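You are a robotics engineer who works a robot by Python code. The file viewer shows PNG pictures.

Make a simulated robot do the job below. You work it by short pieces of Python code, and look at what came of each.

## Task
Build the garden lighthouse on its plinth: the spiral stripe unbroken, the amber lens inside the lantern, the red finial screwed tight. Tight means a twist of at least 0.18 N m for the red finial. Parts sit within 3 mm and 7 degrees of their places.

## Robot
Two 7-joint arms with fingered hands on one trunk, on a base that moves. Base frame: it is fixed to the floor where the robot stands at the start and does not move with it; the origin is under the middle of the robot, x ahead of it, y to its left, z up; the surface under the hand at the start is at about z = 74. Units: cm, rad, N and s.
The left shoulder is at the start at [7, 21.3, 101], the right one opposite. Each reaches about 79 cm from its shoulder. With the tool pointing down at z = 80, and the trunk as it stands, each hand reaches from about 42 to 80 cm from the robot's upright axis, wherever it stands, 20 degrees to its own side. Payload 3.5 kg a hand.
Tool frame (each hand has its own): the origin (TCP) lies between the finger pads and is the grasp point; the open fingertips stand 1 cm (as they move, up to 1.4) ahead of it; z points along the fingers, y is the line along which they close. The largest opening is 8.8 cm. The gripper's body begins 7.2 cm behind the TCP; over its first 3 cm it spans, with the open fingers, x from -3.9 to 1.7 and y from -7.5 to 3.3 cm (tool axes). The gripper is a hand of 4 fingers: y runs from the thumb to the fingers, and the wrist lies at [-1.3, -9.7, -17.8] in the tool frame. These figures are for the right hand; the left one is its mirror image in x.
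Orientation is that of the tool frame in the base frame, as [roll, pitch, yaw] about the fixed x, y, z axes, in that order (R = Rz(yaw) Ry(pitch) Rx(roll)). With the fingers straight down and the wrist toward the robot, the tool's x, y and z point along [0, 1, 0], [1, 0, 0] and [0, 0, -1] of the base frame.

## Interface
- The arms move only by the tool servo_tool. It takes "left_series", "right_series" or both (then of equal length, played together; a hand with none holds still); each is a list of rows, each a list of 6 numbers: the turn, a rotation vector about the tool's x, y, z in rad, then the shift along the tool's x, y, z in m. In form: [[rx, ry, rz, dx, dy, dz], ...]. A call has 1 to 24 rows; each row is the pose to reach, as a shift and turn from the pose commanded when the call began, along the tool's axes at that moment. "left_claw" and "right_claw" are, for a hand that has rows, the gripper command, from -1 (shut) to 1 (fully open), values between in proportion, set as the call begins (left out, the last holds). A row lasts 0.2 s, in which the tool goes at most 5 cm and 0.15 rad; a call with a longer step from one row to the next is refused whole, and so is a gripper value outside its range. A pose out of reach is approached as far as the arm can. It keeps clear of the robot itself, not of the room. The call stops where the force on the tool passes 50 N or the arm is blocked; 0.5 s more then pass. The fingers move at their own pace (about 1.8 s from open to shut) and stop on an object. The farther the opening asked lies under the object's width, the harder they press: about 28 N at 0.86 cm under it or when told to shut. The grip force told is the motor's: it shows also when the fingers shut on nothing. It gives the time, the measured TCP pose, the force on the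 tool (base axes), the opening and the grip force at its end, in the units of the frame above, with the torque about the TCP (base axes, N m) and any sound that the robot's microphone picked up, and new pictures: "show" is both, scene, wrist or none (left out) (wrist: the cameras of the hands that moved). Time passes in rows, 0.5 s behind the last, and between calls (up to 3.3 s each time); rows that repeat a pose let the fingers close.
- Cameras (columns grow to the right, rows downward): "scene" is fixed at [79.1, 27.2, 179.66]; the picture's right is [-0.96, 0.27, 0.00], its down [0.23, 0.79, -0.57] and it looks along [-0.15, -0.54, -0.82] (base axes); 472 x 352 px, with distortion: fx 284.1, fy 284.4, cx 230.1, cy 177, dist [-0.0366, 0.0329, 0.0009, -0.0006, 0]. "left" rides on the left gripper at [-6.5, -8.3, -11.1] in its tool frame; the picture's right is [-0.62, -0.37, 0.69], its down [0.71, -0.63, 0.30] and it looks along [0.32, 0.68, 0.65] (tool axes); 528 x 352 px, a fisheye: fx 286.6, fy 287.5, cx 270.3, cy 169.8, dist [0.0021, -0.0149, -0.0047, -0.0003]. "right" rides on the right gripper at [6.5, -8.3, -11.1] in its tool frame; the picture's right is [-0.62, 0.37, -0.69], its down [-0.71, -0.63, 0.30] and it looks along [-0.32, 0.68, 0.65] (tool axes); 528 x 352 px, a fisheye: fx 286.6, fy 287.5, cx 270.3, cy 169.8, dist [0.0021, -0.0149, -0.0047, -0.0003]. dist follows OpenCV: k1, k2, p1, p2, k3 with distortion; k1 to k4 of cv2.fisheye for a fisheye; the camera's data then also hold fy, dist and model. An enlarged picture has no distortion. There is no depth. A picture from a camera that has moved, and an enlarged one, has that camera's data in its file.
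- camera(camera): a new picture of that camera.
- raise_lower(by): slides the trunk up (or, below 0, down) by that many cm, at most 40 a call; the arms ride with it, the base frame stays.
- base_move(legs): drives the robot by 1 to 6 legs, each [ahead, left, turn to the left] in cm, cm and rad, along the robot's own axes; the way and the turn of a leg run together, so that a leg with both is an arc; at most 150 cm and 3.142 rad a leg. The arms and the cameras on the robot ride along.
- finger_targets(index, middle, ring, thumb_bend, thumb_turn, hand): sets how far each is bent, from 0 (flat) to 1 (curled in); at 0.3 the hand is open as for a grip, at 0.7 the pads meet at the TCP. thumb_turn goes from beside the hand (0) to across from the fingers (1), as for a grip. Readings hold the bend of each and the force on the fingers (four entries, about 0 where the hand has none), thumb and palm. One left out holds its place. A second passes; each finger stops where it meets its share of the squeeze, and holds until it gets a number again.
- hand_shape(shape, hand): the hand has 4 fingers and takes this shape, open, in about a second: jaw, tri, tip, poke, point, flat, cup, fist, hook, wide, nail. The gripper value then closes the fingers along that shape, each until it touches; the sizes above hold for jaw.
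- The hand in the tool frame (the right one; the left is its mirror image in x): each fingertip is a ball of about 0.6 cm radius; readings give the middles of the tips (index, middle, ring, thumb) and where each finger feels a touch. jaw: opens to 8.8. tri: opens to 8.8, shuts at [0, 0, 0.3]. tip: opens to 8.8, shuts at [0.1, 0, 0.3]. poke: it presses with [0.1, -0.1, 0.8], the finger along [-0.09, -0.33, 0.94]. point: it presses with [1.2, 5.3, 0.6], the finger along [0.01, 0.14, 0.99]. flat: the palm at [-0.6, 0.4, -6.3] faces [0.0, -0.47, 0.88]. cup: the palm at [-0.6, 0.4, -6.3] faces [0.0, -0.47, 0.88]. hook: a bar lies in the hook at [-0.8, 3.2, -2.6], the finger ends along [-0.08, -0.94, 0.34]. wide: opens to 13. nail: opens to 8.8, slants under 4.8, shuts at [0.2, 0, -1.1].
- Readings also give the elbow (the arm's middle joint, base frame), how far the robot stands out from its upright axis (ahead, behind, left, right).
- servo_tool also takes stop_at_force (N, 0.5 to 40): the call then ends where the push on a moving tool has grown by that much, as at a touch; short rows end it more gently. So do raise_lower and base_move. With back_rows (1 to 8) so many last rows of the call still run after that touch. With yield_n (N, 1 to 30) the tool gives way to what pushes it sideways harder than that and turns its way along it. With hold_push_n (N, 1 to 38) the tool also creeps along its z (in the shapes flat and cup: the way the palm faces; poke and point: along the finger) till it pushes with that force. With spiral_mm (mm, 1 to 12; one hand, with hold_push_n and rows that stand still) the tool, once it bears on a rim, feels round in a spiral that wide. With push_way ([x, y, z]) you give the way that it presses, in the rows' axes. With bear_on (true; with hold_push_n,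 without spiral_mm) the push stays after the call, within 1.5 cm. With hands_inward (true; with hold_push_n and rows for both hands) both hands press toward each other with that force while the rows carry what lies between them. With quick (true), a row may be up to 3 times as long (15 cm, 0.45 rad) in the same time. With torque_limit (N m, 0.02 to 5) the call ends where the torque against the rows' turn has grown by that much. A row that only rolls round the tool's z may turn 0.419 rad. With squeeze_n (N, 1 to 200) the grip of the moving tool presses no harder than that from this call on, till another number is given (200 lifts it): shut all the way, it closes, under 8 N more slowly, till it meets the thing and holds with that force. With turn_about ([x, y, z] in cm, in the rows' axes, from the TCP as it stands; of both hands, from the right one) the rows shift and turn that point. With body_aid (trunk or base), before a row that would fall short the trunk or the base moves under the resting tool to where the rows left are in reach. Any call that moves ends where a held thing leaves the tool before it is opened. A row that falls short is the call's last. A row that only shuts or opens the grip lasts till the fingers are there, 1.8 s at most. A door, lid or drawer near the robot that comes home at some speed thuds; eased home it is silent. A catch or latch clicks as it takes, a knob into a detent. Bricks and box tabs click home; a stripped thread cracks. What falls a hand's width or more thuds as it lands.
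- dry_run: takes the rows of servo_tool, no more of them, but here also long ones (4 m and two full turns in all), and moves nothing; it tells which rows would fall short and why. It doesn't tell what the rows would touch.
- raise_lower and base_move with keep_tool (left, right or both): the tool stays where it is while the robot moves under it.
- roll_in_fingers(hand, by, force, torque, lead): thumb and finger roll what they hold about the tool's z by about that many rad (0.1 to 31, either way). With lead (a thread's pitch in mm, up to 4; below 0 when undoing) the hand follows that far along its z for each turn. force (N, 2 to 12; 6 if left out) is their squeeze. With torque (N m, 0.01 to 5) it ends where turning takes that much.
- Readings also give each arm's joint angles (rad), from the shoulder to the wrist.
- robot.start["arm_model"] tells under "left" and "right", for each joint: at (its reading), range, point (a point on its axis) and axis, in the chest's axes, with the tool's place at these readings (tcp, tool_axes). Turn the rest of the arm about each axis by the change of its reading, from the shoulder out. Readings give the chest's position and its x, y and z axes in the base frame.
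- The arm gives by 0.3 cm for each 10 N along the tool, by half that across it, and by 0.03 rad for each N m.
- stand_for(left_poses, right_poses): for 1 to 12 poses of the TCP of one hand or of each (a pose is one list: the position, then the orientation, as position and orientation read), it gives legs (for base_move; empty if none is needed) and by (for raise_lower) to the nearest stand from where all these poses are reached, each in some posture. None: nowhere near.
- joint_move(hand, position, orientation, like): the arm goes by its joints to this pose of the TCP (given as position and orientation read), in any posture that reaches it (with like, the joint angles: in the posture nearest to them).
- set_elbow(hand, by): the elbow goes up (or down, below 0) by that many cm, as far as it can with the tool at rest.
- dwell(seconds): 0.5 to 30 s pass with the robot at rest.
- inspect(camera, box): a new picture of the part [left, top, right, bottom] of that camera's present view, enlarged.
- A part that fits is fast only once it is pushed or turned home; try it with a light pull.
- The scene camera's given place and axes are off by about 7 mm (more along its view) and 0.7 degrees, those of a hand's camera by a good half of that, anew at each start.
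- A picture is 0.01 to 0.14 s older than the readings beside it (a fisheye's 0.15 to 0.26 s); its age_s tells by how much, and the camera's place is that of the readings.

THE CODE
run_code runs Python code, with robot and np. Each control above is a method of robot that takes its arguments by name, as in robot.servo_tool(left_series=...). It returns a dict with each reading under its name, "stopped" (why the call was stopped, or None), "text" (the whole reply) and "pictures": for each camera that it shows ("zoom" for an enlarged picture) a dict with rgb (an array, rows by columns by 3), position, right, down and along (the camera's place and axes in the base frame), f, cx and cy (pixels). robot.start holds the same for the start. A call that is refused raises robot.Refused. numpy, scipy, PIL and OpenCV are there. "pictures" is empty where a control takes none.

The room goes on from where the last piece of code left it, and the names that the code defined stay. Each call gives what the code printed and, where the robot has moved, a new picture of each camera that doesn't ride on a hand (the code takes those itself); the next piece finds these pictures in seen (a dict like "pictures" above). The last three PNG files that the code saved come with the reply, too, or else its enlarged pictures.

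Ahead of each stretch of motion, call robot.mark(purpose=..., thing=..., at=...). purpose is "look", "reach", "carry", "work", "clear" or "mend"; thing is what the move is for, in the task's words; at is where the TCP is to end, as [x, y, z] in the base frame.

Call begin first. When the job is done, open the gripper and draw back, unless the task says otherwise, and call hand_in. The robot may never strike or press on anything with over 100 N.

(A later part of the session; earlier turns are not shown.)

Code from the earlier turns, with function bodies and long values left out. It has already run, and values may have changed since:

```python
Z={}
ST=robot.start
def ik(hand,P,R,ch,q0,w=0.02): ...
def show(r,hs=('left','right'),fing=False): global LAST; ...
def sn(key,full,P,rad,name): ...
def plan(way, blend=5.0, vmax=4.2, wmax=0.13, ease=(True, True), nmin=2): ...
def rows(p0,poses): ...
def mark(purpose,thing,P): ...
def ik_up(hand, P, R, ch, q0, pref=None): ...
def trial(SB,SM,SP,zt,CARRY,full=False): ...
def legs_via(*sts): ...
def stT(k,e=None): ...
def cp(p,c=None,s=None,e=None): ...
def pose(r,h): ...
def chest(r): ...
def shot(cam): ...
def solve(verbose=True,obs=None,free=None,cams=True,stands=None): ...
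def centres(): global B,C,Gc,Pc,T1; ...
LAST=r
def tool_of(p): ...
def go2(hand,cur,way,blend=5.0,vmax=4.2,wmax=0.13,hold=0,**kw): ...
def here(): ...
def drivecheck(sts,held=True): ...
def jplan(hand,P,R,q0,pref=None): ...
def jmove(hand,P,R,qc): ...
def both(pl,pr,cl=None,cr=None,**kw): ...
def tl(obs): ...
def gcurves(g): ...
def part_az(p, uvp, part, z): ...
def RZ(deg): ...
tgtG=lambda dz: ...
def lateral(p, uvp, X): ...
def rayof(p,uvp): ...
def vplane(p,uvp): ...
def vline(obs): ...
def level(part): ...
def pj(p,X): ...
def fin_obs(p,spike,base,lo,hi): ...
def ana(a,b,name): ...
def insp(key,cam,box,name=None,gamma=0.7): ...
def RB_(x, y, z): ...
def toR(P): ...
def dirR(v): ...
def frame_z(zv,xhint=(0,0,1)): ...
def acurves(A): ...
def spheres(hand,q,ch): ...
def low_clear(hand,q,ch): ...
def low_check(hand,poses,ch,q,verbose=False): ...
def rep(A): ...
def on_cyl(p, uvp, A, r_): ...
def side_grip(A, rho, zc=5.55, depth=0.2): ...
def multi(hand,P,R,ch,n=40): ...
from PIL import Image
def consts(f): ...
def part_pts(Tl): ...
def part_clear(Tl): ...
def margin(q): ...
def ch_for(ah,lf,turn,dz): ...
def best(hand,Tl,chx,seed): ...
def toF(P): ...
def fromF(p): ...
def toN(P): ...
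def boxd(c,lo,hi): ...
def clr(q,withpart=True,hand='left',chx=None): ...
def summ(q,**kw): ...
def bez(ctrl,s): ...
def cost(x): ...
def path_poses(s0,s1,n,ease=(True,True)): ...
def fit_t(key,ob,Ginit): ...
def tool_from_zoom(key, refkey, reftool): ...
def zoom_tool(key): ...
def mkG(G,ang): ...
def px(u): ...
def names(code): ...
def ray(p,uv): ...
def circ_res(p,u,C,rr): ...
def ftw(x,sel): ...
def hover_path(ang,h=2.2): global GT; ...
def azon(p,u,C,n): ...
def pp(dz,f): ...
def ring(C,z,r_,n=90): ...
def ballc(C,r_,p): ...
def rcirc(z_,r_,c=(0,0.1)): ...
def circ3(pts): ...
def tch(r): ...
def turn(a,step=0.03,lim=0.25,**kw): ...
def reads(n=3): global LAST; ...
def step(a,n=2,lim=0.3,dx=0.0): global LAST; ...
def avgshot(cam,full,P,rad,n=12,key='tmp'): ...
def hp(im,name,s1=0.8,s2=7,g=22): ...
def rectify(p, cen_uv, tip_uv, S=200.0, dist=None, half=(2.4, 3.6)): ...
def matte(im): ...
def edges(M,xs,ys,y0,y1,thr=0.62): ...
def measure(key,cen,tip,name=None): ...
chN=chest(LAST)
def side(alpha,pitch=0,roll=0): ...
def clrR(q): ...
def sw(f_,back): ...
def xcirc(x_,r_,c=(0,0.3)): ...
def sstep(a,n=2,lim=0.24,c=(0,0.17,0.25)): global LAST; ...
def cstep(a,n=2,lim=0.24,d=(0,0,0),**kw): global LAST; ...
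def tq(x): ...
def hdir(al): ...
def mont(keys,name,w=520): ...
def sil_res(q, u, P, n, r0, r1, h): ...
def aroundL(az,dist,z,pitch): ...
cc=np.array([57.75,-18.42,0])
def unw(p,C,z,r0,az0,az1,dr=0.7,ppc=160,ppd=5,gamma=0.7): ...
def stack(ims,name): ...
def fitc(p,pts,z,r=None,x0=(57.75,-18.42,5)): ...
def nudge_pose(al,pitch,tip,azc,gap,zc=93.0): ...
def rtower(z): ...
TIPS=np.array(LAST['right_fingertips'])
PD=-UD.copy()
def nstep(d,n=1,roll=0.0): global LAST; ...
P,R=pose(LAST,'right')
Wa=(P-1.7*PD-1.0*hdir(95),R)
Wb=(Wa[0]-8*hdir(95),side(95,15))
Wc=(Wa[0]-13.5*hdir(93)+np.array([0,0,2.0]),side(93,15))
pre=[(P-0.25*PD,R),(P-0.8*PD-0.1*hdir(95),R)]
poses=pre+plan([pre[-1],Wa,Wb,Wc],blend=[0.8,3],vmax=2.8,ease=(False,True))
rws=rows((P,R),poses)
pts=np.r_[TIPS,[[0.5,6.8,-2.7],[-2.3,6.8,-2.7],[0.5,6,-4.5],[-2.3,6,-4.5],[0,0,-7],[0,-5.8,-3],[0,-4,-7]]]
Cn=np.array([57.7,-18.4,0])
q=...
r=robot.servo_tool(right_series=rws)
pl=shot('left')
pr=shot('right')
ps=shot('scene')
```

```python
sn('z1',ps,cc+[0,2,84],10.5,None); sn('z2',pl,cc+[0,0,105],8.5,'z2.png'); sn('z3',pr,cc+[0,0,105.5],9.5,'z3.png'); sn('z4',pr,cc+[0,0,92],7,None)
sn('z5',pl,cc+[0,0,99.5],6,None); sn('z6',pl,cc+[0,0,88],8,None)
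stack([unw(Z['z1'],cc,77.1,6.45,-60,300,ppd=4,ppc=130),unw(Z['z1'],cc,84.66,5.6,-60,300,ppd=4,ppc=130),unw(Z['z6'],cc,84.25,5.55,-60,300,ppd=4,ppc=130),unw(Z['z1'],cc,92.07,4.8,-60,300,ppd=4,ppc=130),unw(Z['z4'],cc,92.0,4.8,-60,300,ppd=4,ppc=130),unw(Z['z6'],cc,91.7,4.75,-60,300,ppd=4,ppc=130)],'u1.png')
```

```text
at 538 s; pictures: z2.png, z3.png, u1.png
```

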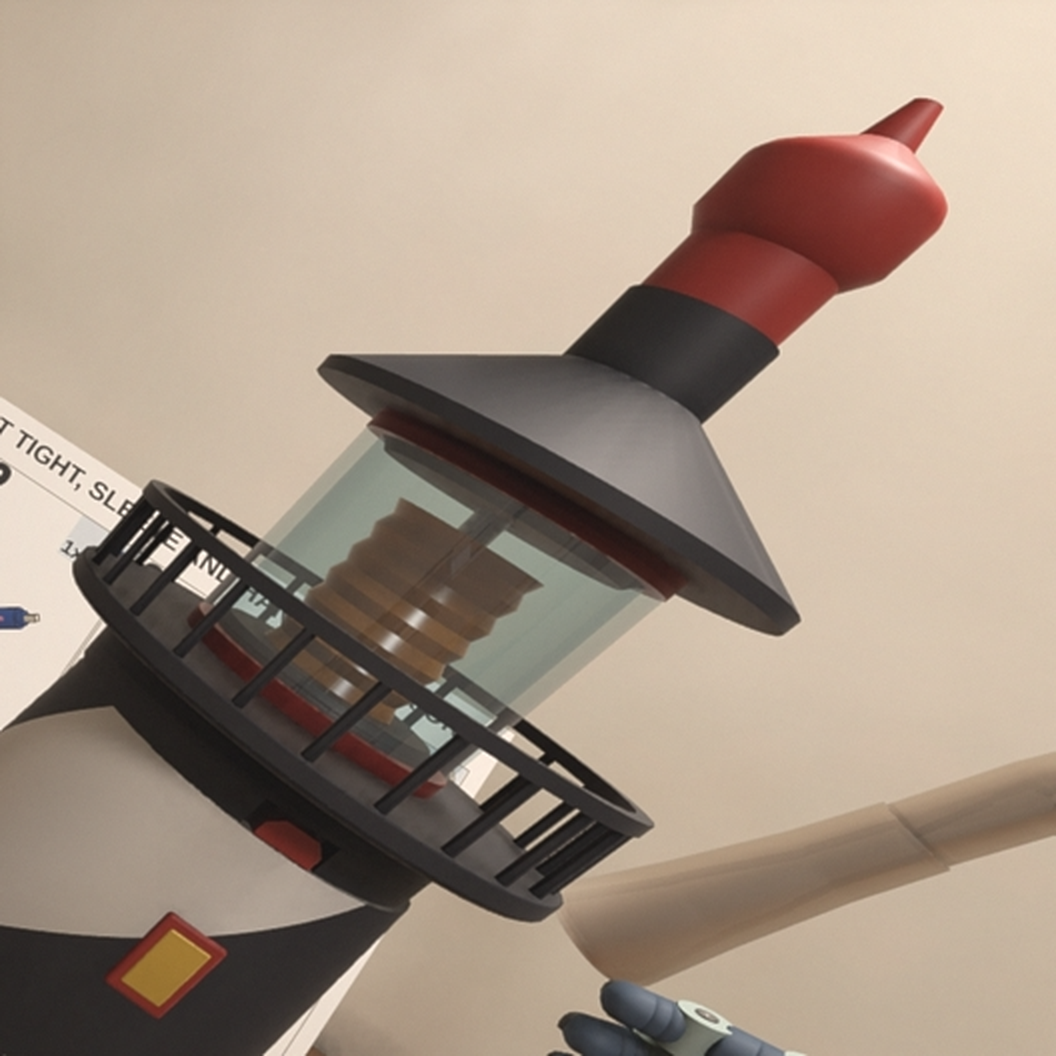

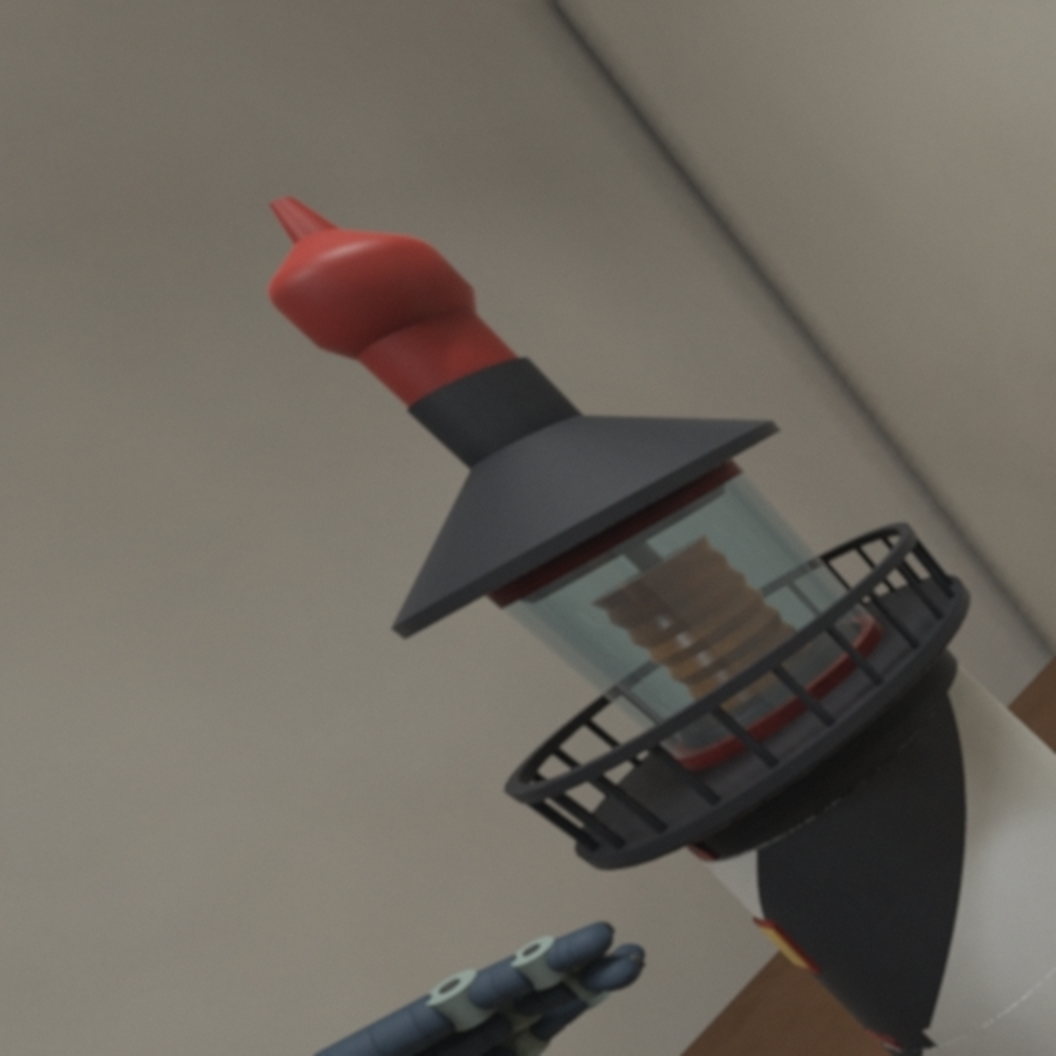

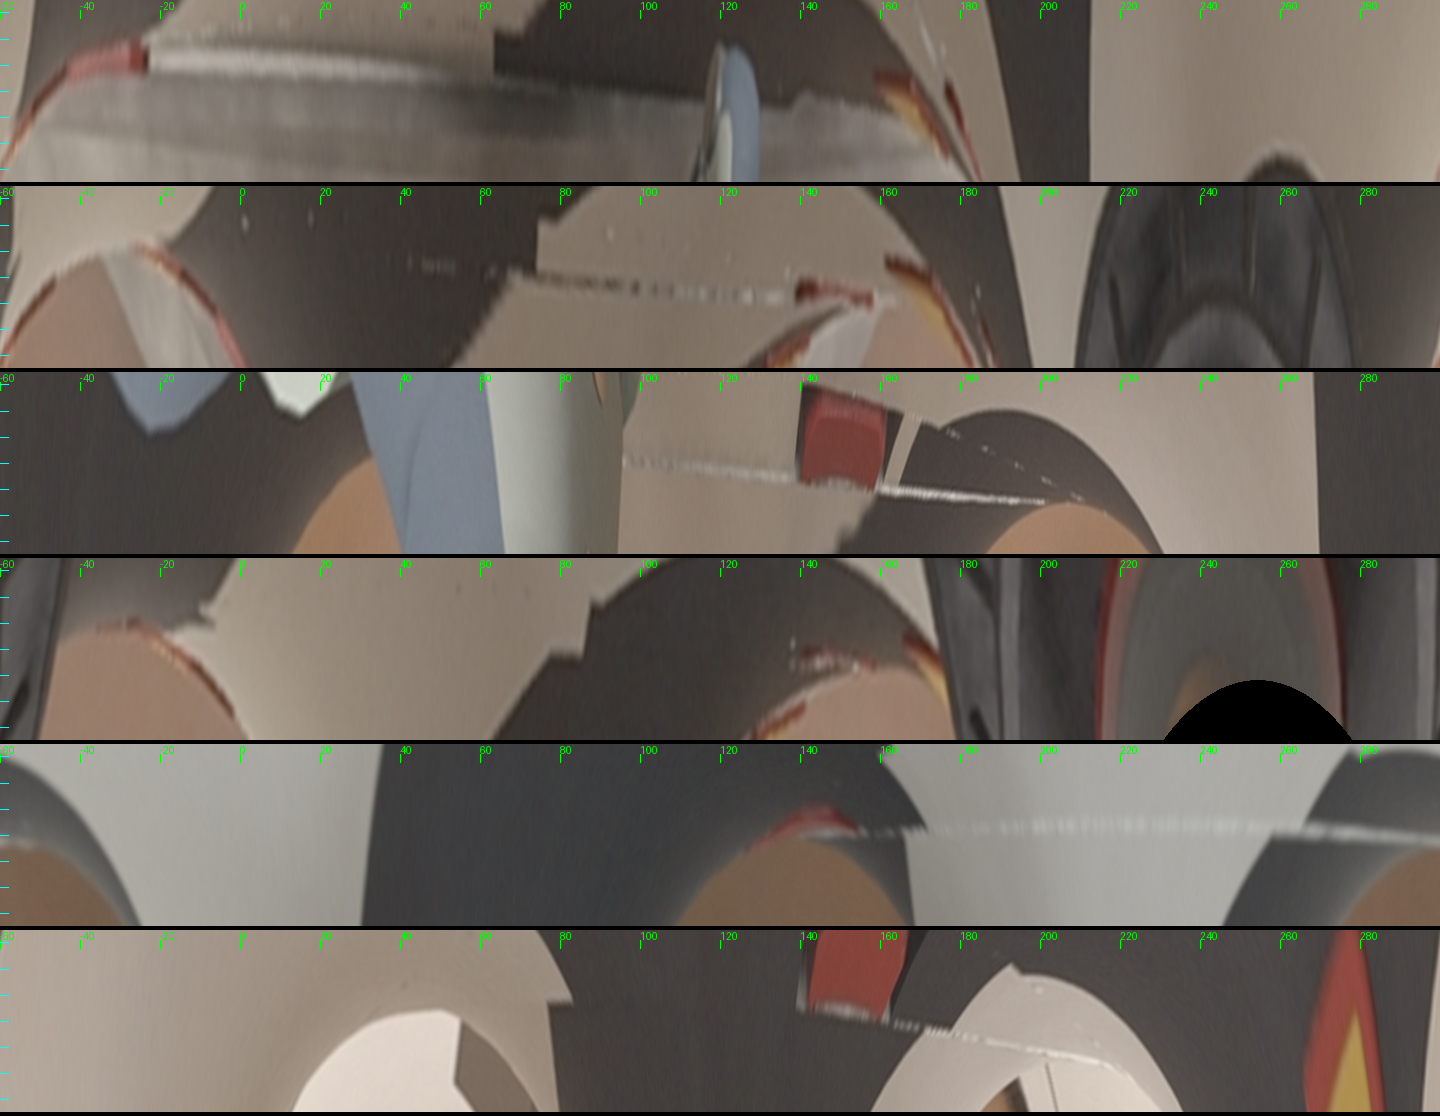

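```python
PL,RL=pose(LAST,'left'); PR,RR=pose(LAST,'right')
dL=np.array([0.3,6.0,2.0]); dR=-5.0*hdir(90)+np.array([0,0,2.0])
fs=(0.12,0.36,0.66,0.9,1.0)
rl_=rows((PL,RL),[(PL+dL*f,RL) for f in fs]); rr_=rows((PR,RR),[(PR+dR*f,RR) for f in fs])
dr=robot.dry_run(left_series=rl_,right_series=rr_); print(dr['text'][:400])
q,e=ik('right',PR+dR,RR,chN,np.array(LAST['right_joint angles'])); print(clrR(q),e)
if 'every row is in reach' in dr['text'] and clrR(q)['faucet'][0]>6:
    mark('clear','lighthouse',PL+dL)
    r=robot.servo_tool(left_series=rl_,right_series=rr_,left_claw=1); show(r,('left','right'))
    ps=shot('scene'); sn('zz',ps,cc+[0,0,92],26,'zz.png')
    s0=ST['pictures']['scene']['rgb']; M=np.concatenate([np.asarray(s0),np.asarray(ps['rgb'])],1); Image.fromarray(M.astype('uint8')).resize((M.shape[1]*2,M.shape[0]*2),Image.LANCZOS).save('cmp.png')
```

```text
every row is in reach
left fingertips at the last pose, as now bent (base frame): [[59.2, 0.9, 98.3], [59.0, 1.1, 96.9], [62.1, 4.7, 95.6], [51.3, -1.1, 97.8]]
right fingertips at the last pose, as now bent (base frame): [[53.1, -39.5, 100.6], [53.0, -39.8, 99.3], [52.7, -40.3, 98.0], [40.7, -32.7, 100.1]]
{'faucet': (10.8, 'wrist'), 'left': (16.7, 'fing'), 'trunk': (26.6, 'fing')} 1.270842898017064e-05
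t 539.6 stopped: None base [ 9.39 15.9 ] 14.6 chest z 119.57 {}
  left uv [46.   29.54 97.87] hd 47.9 z [ 0.73 -0.66 -0.18] F [0.0, -0.4, 0.1] M [0.0, -0.01, 0.01] w 8.26 grip 0.0 q [0.227, 0.693, 1.682, 2.449, -1.204, 0.496, -1.759] elb [12.52 55.68 95.85]
  right uv [58.78 -4.09 99.67] hd 2.7 z [-0.05  0.96 -0.26] F [0.1, 0.9, -0.7] M [0.03, -0.01, 0.0] w 12.97 grip 0.0 q [2.346, 1.091, -0.503, 1.874, -1.162, -0.284, -0.192] elb [ 38.6  -26.56 126.22]
at 540 s; pictures: scene, zz.png, cmp.png
```

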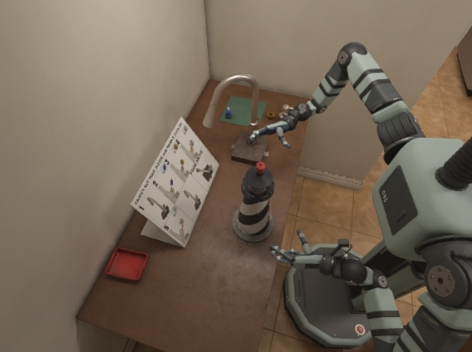

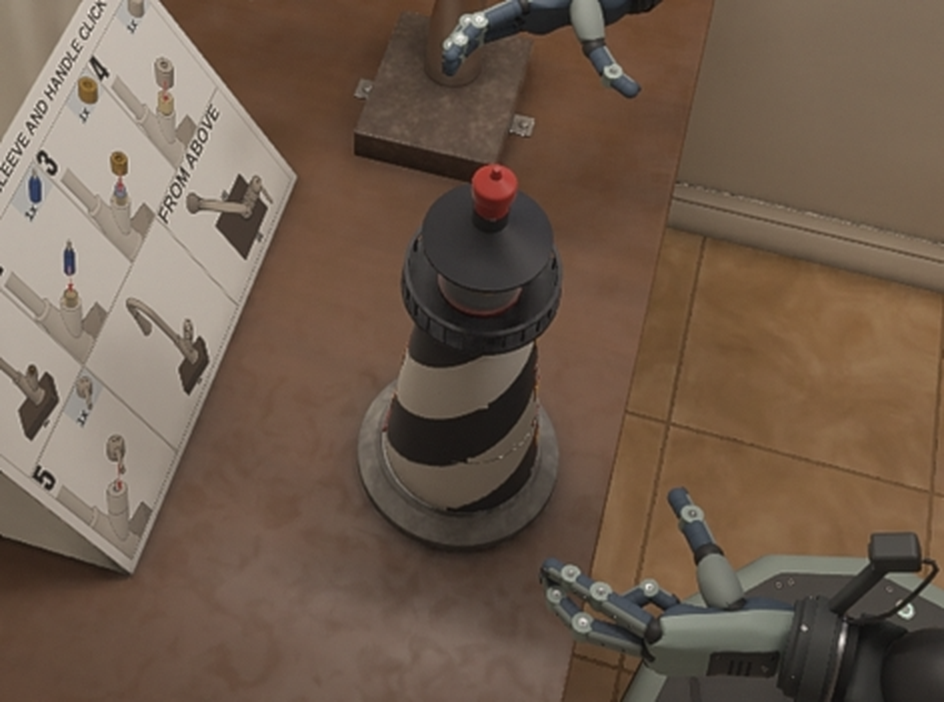

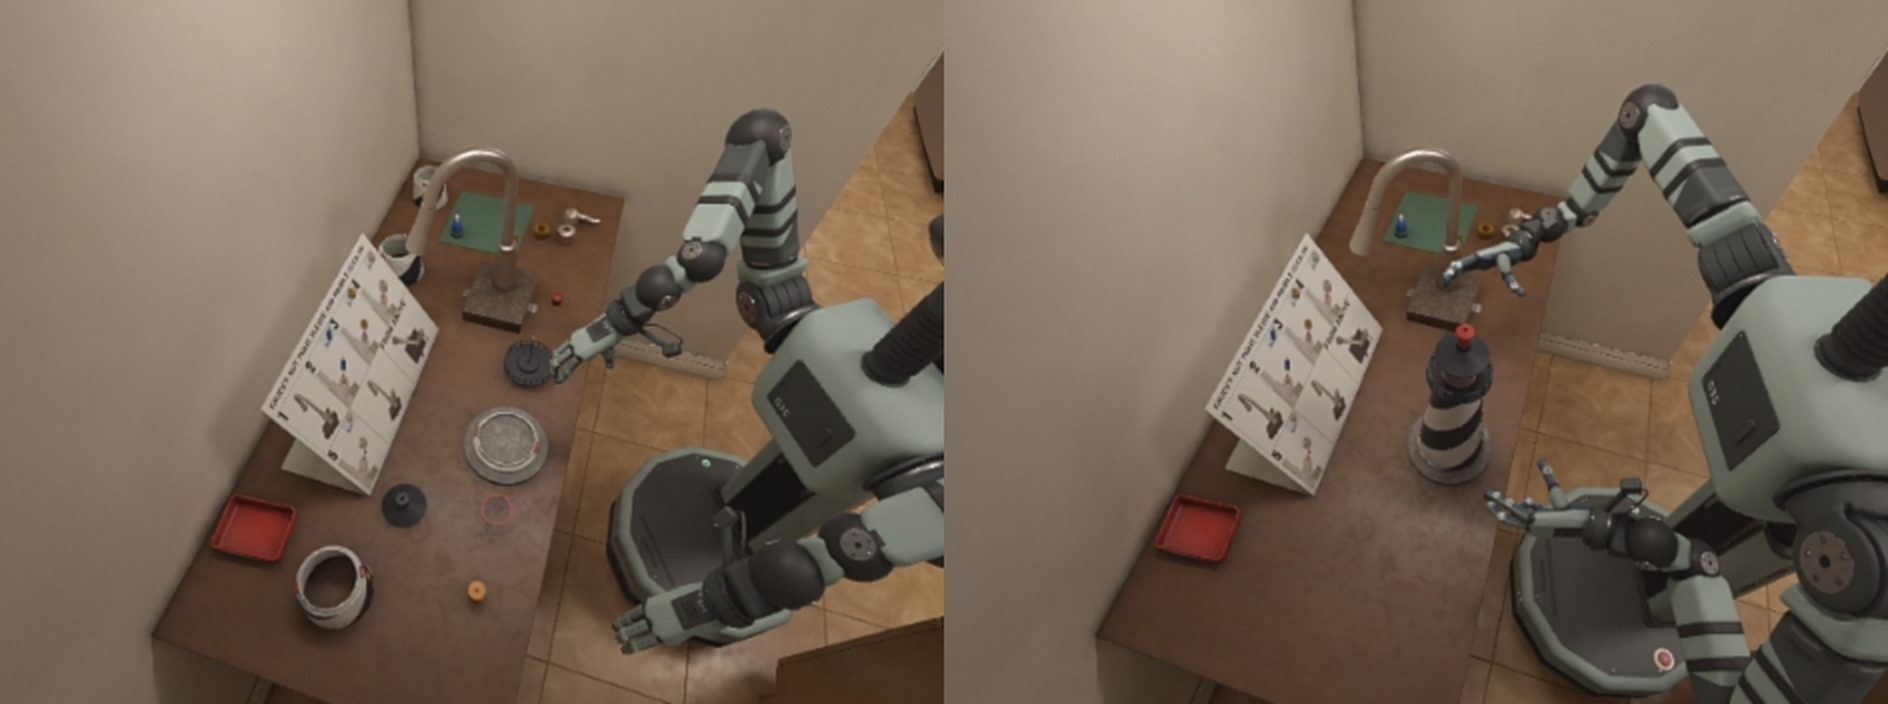

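Request:
hand_in()

```text
Handed in.
```

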